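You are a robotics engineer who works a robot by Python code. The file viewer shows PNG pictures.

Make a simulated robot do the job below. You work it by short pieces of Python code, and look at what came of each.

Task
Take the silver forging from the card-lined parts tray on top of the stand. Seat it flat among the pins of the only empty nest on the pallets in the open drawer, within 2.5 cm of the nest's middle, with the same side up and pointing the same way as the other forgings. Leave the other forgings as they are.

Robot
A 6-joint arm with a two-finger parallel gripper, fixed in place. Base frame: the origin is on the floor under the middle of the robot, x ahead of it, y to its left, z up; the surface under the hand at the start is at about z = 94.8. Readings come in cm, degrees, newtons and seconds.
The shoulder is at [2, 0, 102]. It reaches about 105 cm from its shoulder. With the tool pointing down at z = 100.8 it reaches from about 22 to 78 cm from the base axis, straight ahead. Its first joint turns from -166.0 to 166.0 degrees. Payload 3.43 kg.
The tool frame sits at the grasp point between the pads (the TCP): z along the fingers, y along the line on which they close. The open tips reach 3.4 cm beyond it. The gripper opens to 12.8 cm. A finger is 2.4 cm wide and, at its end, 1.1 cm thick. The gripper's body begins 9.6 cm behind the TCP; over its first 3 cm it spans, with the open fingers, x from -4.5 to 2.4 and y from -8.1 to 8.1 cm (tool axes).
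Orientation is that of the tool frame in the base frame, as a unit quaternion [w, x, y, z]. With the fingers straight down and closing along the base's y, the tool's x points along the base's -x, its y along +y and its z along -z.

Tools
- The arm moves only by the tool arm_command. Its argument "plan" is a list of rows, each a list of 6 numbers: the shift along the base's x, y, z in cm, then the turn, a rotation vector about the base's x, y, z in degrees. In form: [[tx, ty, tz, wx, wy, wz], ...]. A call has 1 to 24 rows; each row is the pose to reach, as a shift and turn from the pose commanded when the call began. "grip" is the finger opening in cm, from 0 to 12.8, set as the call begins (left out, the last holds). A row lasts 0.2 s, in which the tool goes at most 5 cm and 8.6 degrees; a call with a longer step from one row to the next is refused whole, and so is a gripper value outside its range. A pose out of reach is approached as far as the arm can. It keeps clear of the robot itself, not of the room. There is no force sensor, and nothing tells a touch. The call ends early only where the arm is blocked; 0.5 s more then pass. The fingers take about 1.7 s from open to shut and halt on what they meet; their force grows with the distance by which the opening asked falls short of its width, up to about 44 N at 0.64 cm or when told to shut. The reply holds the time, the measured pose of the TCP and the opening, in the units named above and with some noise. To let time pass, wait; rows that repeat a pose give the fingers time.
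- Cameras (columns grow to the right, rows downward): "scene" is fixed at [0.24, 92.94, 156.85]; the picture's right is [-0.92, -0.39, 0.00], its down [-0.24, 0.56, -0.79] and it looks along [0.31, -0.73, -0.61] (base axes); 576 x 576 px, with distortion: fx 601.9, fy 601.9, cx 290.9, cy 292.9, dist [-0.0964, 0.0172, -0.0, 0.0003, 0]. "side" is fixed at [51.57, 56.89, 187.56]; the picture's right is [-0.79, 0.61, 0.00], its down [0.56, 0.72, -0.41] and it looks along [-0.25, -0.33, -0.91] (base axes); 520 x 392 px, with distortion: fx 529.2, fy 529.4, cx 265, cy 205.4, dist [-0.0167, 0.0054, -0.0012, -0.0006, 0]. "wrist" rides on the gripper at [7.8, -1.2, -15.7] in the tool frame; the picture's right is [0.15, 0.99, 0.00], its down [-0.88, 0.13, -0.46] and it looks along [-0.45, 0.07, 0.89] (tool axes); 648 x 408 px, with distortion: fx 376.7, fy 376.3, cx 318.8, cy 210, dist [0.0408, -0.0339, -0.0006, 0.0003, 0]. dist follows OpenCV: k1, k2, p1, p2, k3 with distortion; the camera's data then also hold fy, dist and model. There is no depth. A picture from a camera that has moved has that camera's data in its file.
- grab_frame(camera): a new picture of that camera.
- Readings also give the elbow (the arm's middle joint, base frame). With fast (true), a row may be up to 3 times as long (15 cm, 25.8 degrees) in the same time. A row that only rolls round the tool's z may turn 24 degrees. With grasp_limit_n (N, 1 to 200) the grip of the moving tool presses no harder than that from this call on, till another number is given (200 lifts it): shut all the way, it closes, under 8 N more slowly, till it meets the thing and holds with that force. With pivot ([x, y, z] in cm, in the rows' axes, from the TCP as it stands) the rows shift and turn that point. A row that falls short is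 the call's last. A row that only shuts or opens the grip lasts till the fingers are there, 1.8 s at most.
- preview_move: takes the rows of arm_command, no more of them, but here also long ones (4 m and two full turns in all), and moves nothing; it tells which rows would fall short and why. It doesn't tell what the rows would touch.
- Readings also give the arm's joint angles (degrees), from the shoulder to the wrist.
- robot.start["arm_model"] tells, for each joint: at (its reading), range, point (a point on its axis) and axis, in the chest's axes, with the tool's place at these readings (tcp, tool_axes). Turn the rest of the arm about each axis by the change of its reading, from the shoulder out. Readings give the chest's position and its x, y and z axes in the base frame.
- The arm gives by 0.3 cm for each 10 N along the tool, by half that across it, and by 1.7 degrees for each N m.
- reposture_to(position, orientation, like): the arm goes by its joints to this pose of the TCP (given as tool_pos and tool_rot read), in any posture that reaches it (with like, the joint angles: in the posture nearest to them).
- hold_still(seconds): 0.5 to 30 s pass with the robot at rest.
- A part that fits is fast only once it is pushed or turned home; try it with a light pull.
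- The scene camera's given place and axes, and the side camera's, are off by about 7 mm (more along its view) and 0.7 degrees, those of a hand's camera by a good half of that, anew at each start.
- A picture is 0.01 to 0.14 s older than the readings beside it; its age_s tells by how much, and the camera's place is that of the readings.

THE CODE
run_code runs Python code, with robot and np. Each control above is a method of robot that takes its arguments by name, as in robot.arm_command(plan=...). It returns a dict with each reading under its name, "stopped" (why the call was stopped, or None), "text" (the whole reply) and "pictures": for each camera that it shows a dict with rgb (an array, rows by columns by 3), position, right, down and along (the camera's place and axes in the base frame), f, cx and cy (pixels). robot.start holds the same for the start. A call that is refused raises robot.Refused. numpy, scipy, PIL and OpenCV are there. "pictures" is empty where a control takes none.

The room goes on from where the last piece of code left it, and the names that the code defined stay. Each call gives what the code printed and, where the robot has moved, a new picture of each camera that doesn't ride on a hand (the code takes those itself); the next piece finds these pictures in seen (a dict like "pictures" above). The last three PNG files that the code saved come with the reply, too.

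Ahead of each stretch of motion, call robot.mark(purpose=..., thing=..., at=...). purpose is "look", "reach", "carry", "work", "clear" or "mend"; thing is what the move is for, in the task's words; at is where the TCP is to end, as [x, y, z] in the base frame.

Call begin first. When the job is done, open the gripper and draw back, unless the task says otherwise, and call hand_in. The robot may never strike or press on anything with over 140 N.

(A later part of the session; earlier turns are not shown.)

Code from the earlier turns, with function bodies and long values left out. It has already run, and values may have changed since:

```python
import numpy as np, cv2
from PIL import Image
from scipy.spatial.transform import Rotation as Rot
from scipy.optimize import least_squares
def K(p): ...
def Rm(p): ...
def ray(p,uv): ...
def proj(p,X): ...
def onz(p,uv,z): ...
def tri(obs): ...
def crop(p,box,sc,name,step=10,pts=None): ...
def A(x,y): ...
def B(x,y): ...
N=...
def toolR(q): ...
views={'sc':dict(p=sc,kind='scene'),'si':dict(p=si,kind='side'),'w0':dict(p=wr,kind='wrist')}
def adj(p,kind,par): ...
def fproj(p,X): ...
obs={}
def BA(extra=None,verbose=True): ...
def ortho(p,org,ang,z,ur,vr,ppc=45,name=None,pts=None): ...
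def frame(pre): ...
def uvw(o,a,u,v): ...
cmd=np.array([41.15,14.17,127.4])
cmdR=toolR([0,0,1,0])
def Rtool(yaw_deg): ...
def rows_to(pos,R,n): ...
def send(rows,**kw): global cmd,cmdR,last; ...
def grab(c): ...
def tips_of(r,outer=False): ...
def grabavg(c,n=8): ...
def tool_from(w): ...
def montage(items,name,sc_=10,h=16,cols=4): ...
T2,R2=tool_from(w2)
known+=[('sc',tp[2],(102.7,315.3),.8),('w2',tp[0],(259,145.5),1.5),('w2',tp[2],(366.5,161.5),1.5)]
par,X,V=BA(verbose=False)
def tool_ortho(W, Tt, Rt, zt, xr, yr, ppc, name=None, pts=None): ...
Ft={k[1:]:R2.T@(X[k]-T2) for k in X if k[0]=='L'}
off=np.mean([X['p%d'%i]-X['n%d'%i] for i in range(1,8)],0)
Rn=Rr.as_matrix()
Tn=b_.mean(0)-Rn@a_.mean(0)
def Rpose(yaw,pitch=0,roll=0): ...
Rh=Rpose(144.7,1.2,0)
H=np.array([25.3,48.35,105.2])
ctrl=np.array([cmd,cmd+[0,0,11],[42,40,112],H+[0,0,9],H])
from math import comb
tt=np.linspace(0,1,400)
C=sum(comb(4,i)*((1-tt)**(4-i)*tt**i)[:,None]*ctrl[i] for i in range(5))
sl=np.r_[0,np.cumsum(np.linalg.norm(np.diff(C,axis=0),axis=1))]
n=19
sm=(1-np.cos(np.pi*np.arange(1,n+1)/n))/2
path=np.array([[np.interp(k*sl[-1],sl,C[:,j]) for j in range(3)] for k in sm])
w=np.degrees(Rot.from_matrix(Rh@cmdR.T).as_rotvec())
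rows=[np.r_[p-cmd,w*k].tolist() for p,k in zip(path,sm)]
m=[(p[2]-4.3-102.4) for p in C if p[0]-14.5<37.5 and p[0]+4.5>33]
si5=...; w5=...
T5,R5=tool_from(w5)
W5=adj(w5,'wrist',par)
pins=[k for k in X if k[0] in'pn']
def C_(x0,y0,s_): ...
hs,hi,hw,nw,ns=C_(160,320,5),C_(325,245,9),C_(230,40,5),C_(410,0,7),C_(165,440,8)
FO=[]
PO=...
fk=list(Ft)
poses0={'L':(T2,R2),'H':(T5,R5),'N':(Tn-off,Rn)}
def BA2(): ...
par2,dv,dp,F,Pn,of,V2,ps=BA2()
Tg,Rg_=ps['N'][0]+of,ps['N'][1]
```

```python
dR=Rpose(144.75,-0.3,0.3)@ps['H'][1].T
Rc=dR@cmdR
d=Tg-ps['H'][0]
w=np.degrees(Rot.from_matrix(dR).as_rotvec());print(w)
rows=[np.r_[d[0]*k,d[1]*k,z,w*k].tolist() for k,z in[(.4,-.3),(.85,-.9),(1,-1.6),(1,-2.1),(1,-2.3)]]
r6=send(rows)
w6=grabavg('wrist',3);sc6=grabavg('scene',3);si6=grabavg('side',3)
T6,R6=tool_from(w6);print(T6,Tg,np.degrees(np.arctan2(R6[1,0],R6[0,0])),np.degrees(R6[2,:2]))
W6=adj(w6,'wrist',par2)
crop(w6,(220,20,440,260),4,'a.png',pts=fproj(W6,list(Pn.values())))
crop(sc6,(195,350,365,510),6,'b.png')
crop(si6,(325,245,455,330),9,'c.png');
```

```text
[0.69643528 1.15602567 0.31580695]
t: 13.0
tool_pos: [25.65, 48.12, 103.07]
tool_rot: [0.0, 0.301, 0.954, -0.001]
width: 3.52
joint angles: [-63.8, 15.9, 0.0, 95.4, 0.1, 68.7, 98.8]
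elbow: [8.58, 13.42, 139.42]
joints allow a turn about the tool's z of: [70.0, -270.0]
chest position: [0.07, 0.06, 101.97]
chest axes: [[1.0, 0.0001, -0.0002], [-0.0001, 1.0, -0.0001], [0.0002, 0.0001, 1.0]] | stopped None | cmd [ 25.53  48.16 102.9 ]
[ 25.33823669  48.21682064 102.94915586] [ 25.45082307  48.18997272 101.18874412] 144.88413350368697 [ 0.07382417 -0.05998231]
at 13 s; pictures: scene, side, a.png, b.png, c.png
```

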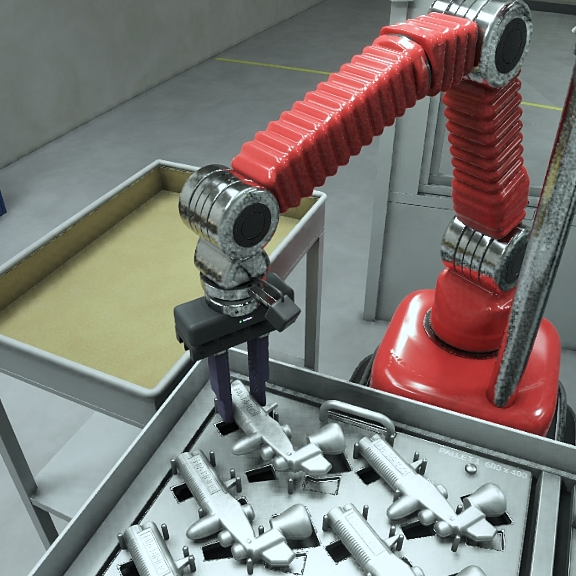

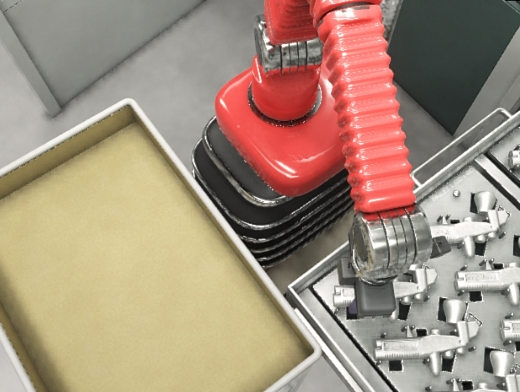

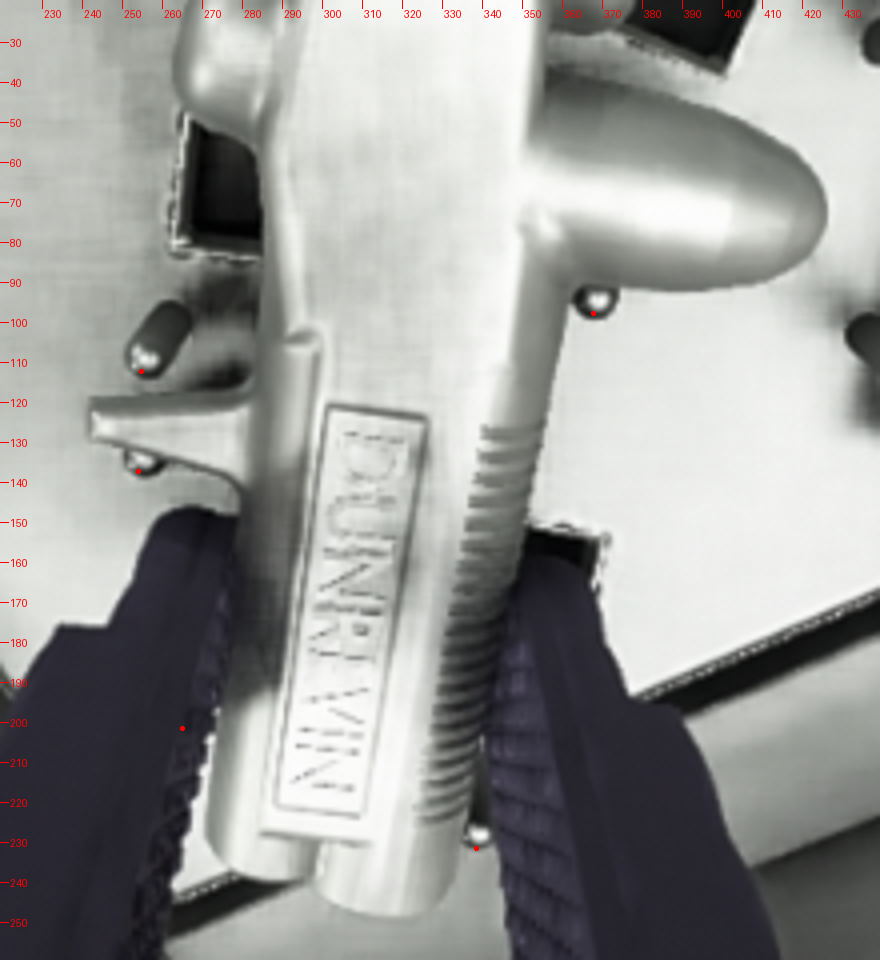

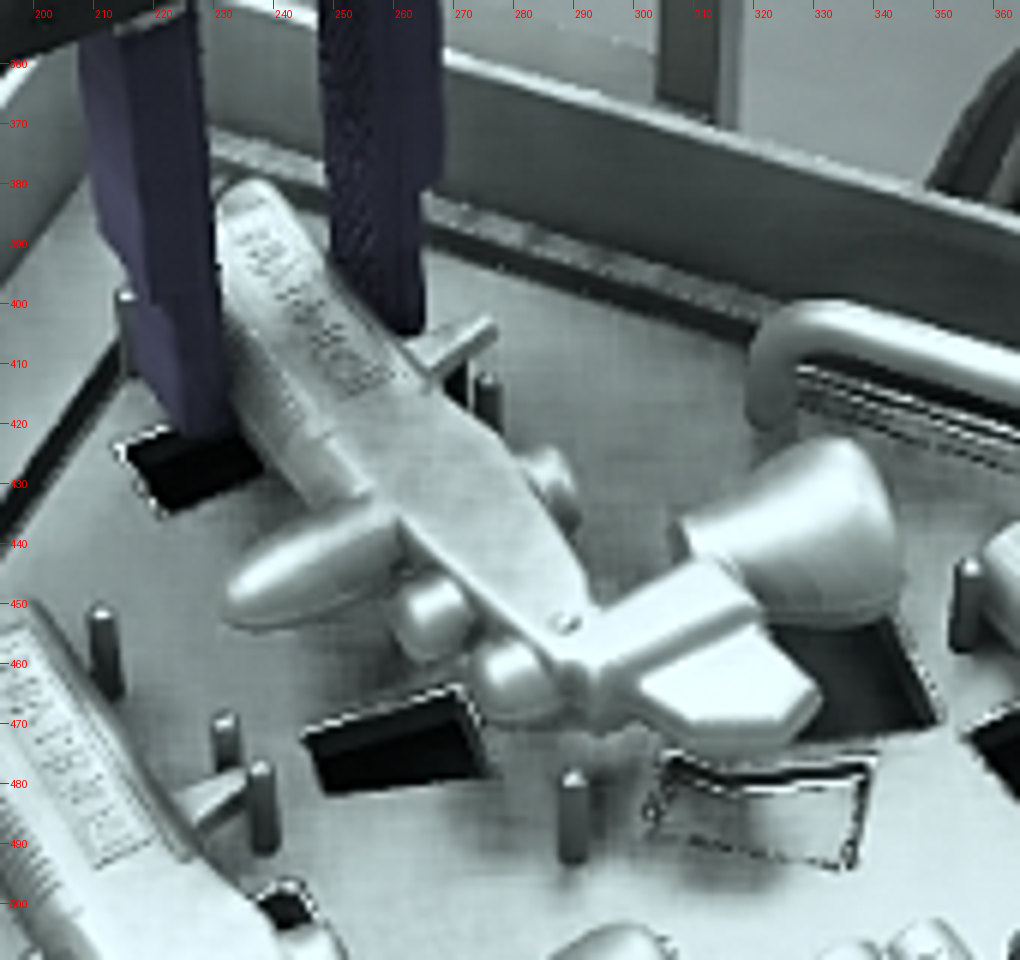

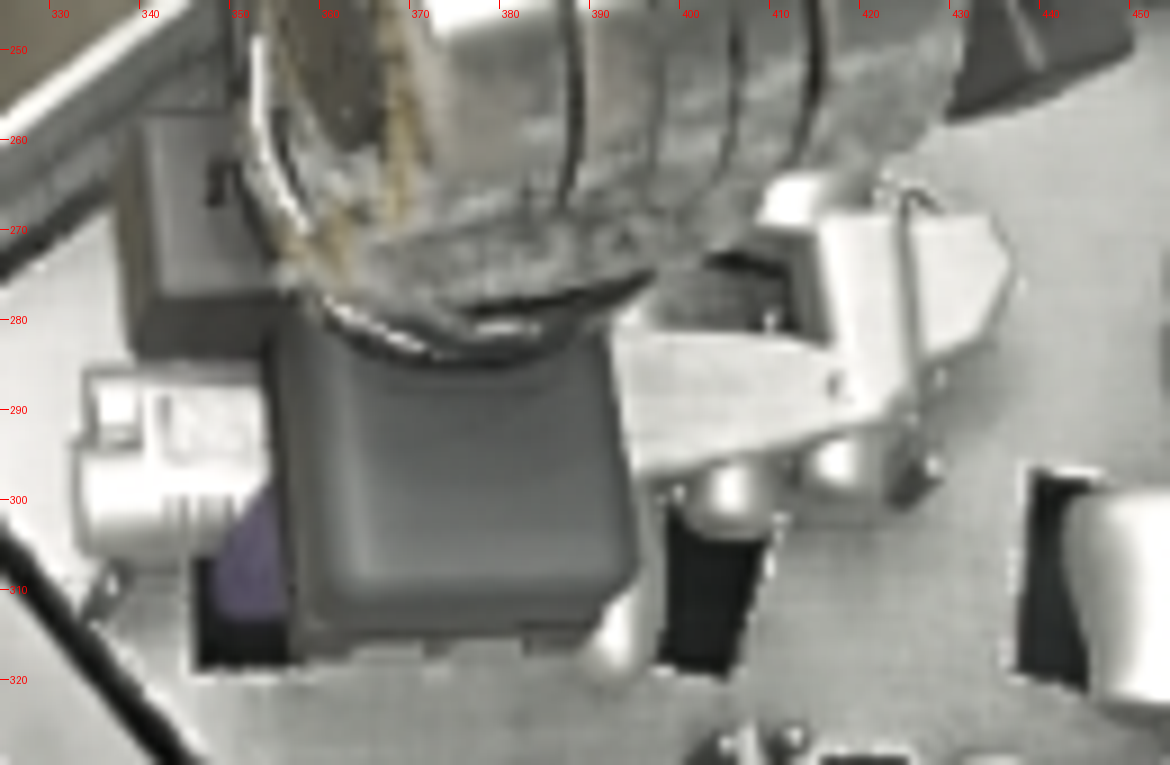

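```python
for k,uv in dict(p4=(255.5,108.8),p3=(255,134),p5=(368.3,94),p1=(338.8,228)).items():
    q=onz(W6,uv,99.85);print(k,(R6.T@(q-T6)).round(2),(Rg_.T@(Pn[k]-Tg)).round(2))
im1=tool_ortho(W6,T6,R6,2.65,(-5,8),(-4,5),80);im2=tool_ortho(W6,T6,R6,3.2,(-5,8),(-4,5),80)
im1.save('a.png');im2.save('b.png')
```

```text
p4 [ 3.08 -3.22  3.11] [ 3.   -3.26  1.36]
p3 [ 1.81 -3.15  3.1 ] [ 1.73 -3.21  1.35]
p5 [4.62 2.15 3.1 ] [4.56 2.12 1.32]
p1 [-2.99  2.07  3.09] [-3.09  2.07  1.25]
at 13 s; pictures: a.png, b.png
```

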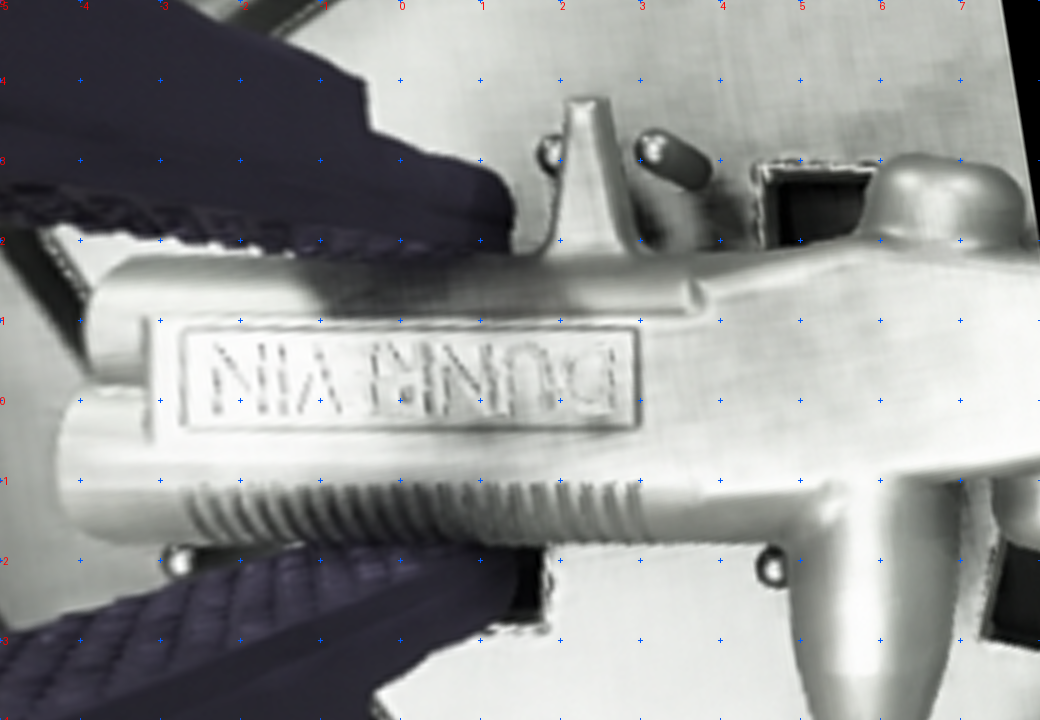

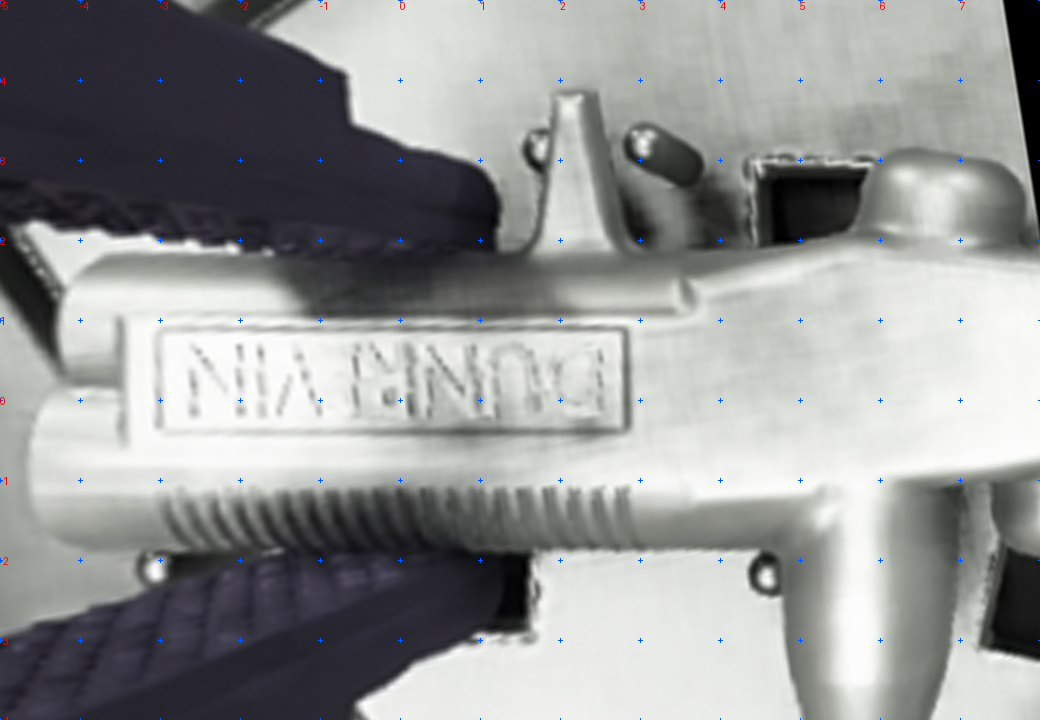

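```python
du=0.06*R6[:,0]
rows=[[du[0],du[1],z,0,0,0] for z in(-.2,-.6,-1.05,-1.45,-1.75,-1.9)]
r7=send(rows)
w7=grabavg('wrist',3);sc7=grabavg('scene',3);si7=grabavg('side',3)
T7,R7=tool_from(w7);print(T7,Tg,np.degrees(np.arctan2(R7[1,0],R7[0,0])),np.degrees(R7[2,:2]))
crop(w7,(220,20,440,260),4,'a.png')
crop(sc7,(165,370,365,576),5,'b.png',pts=fproj(V2['sc'],[Tg+Rg_@F[k] for k in F]));
```

```text
t: 14.5
tool_pos: [25.54, 48.09, 101.17]
tool_rot: [-0.002, 0.301, 0.954, -0.001]
width: 3.52
joint angles: [-63.9, 16.8, 0.0, 97.0, 0.1, 66.3, 98.8]
elbow: [8.59, 13.66, 138.99]
joints allow a turn about the tool's z of: [70.0, -270.0]
chest position: [0.08, 0.06, 101.97]
chest axes: [[1.0, 0.0, -0.0003], [0.0, 1.0, -0.0001], [0.0003, 0.0001, 1.0]] | stopped None | cmd [ 25.48  48.19 101.  ]
[ 25.37511657  48.16128931 101.07764633] [ 25.45082307  48.18997272 101.18874412] 145.05534456261742 [ 0.00097224 -0.1234111 ]
at 15 s; pictures: scene, side, a.png, b.png
```

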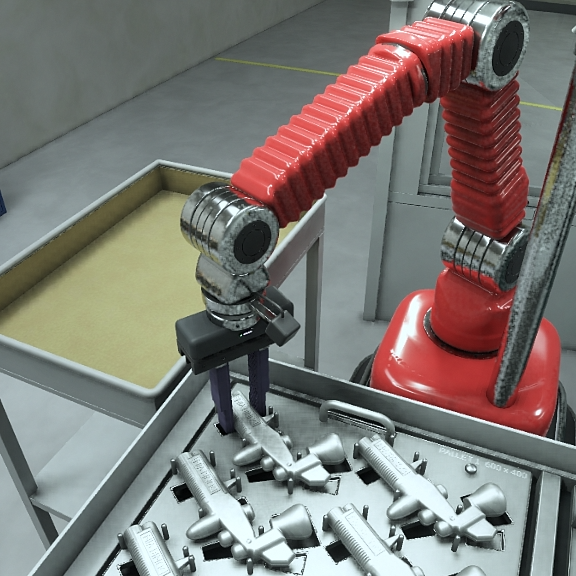

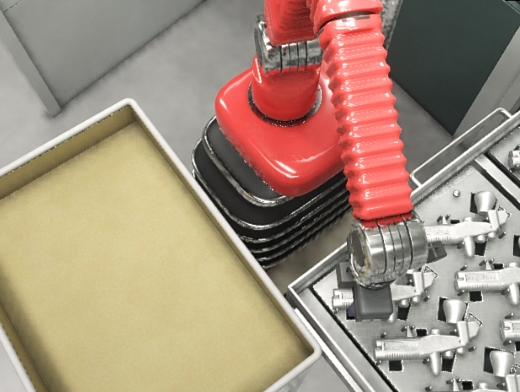

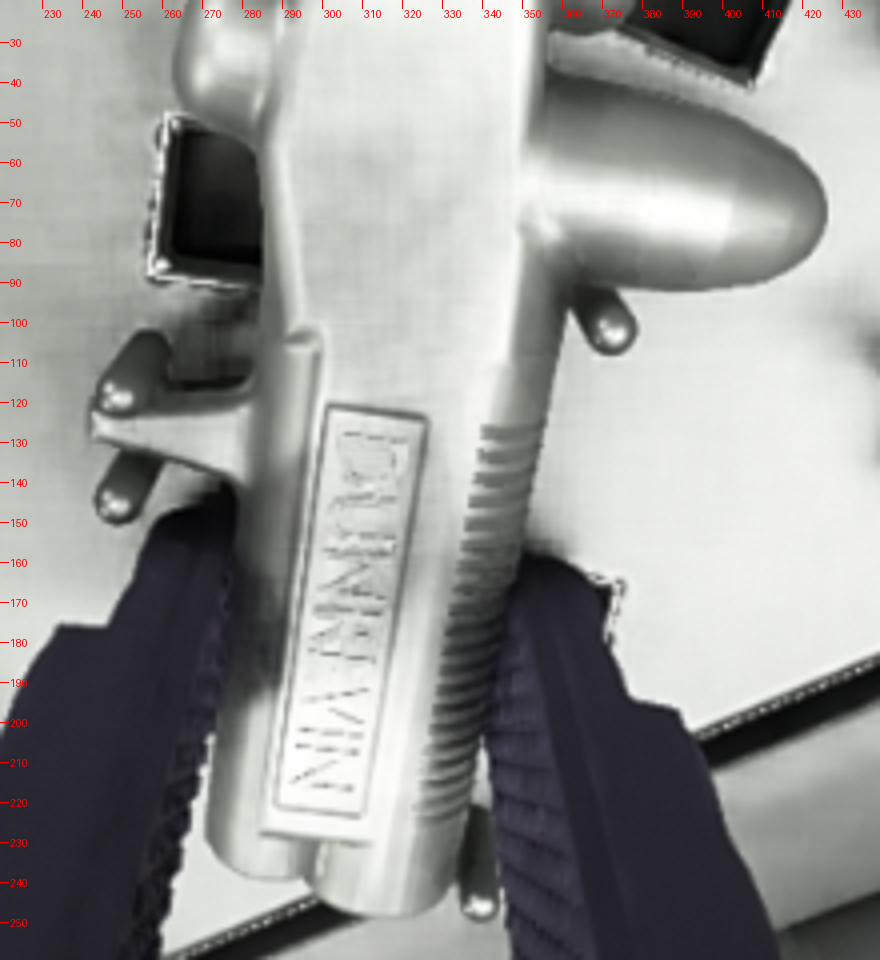

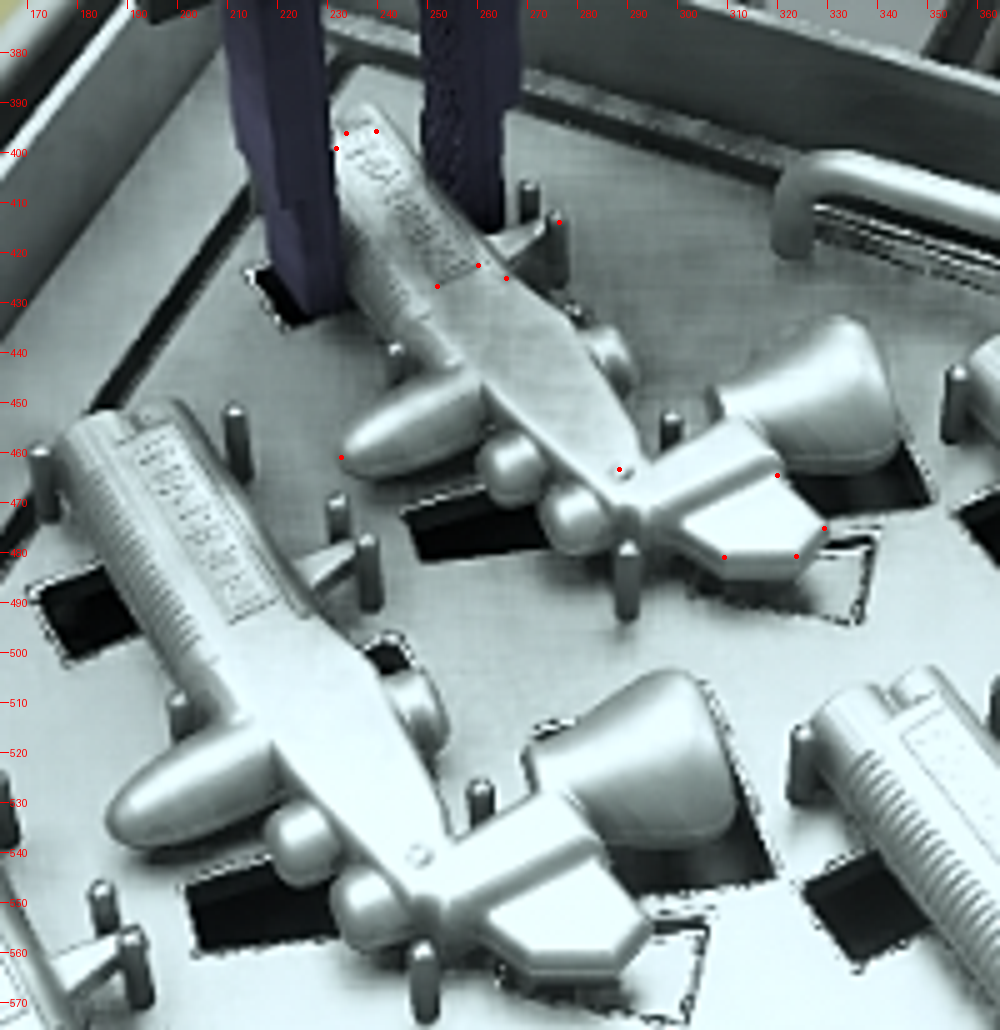

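```python
robot.mark(purpose='clear',thing='silver forging',at=[cmd[0]+2,cmd[1]-3,117])
r8=send([[0]*6],grip=4.6)
w8=grab('wrist')
r9=send([[0,0,z,0,0,0] for z in(.5,1.8,3.8,6)])
r10=send(rows_to(cmd+[2,-3,10],cmdR,6),grip=12.8)
w10=grabavg('wrist',3);sc10=grabavg('scene',3);si10=grabavg('side',3)
pts=[Tg+Rg_@F[k] for k in F]
Image.fromarray(w10['rgb']).resize((1296,816),Image.LANCZOS).save('a.png')
crop(sc10,(165,370,365,576),5,'b.png',pts=fproj(V2['sc'],pts))
crop(si10,(300,210,520,392),5,'c.png',pts=fproj(V2['si'],pts));
```

```text
t: 15.5
tool_pos: [25.58, 48.35, 101.17]
tool_rot: [-0.001, 0.301, 0.954, -0.001]
width: 4.64
joint angles: [-64.1, 16.8, 0.0, 97.1, 0.0, 66.2, 99.0]
elbow: [8.59, 13.66, 138.99]
joints allow a turn about the tool's z of: [70.0, -270.0]
chest position: [0.07, 0.06, 101.97]
chest axes: [[1.0, 0.0, -0.0002], [0.0, 1.0, -0.0001], [0.0002, 0.0001, 1.0]] | stopped None | cmd [ 25.48  48.19 101.  ]
t: 16.8
tool_pos: [25.43, 48.22, 107.12]
tool_rot: [-0.002, 0.301, 0.954, -0.001]
width: 4.64
joint angles: [-64.0, 14.7, 0.0, 91.2, 0.1, 74.2, 98.9]
elbow: [8.27, 12.58, 139.45]
joints allow a turn about the tool's z of: [70.0, -270.0]
chest position: [0.07, 0.06, 101.97]
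chest axes: [[1.0, 0.0, -0.0002], [0.0, 1.0, -0.0001], [0.0002, 0.0001, 1.0]] | stopped None | cmd [ 25.48  48.19 107.  ]
t: 19.0
tool_pos: [27.54, 45.31, 117.06]
tool_rot: [-0.002, 0.3, 0.954, 0.001]
width: 12.78
joint angles: [-60.5, 11.1, 0.0, 81.7, 0.2, 87.0, 95.4]
elbow: [7.68, 10.17, 140.56]
joints allow a turn about the tool's z of: [70.0, -260.0]
chest position: [0.07, 0.06, 101.97]
chest axes: [[1.0, 0.0, -0.0002], [0.0, 1.0, -0.0001], [0.0002, 0.0001, 1.0]] | stopped None | cmd [ 27.48  45.19 117.  ]
at 19 s; pictures: scene, side, a.png, b.png, c.png
```

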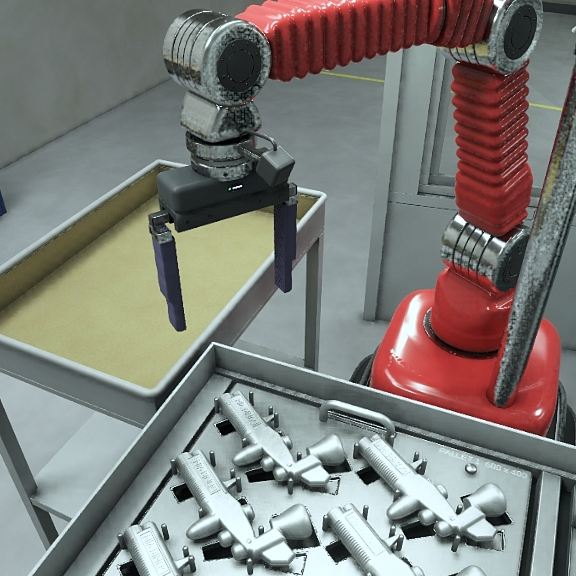

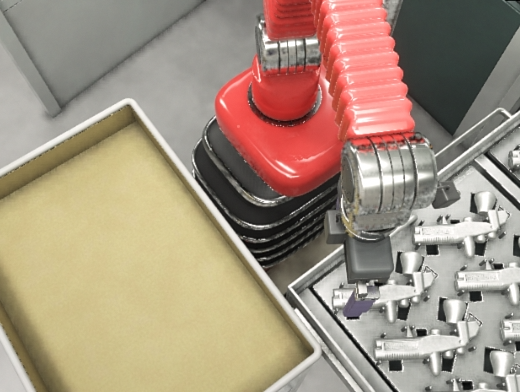

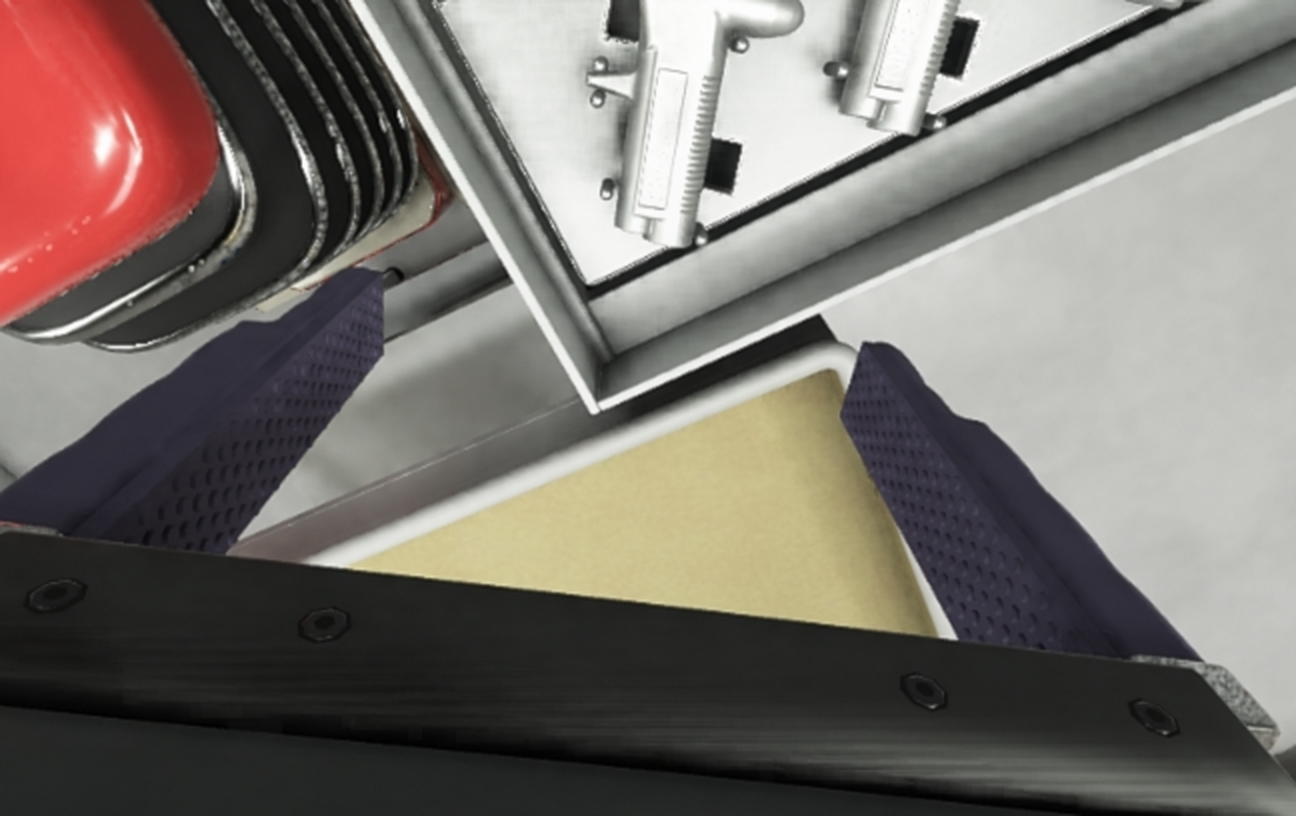

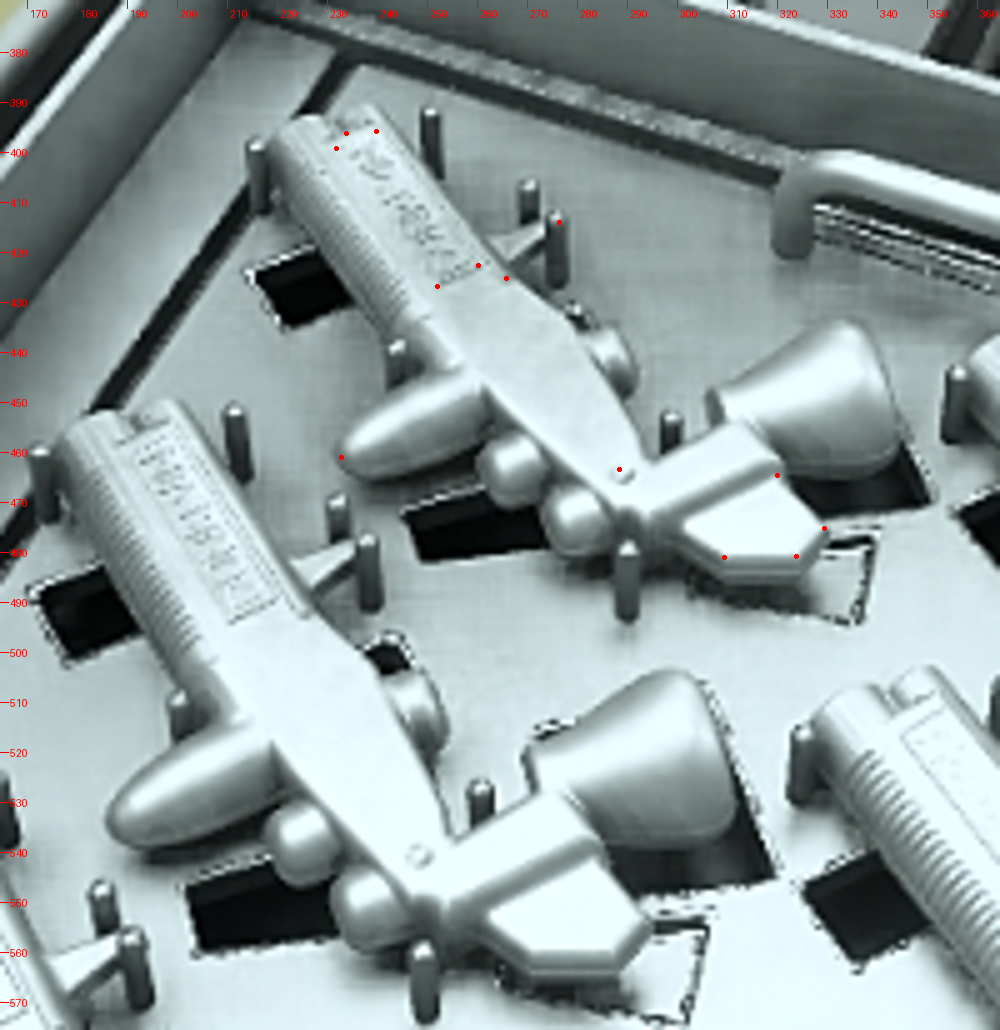

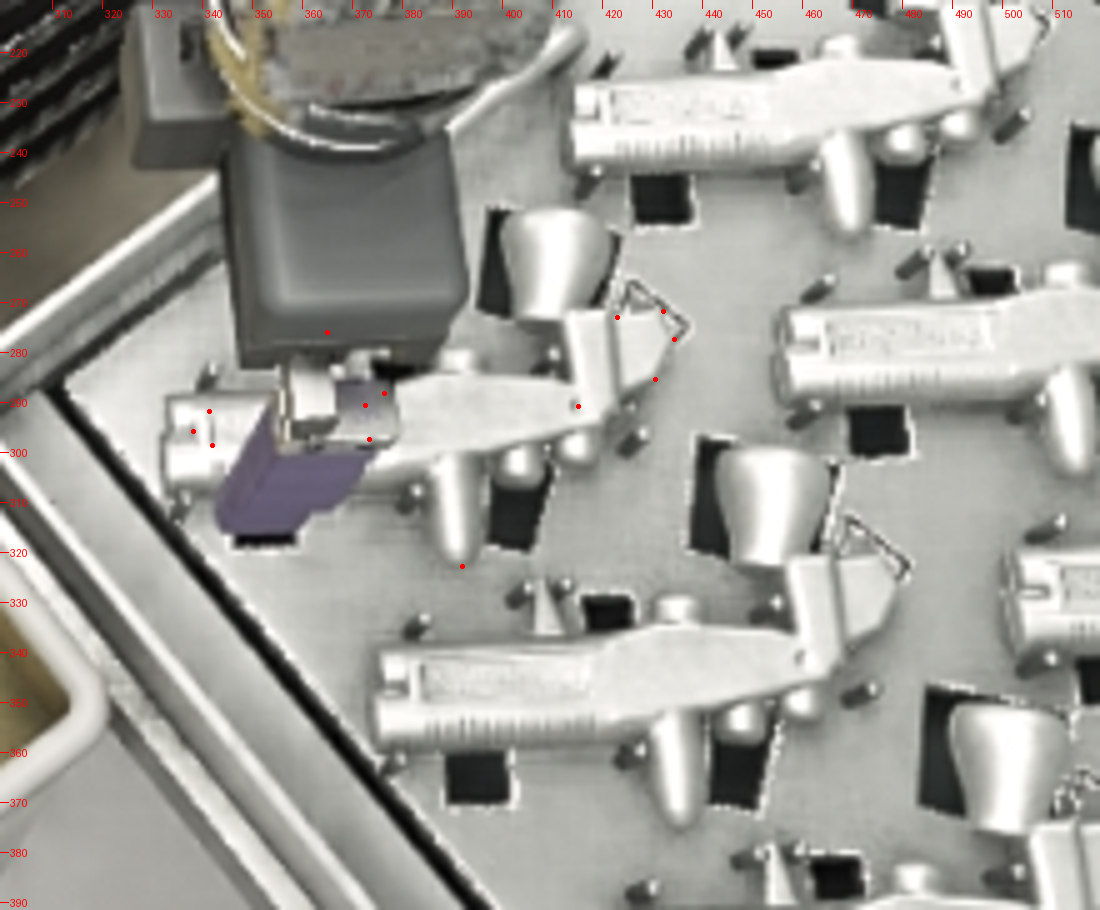

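Request:
hand_in()

```text
Handed in.
```

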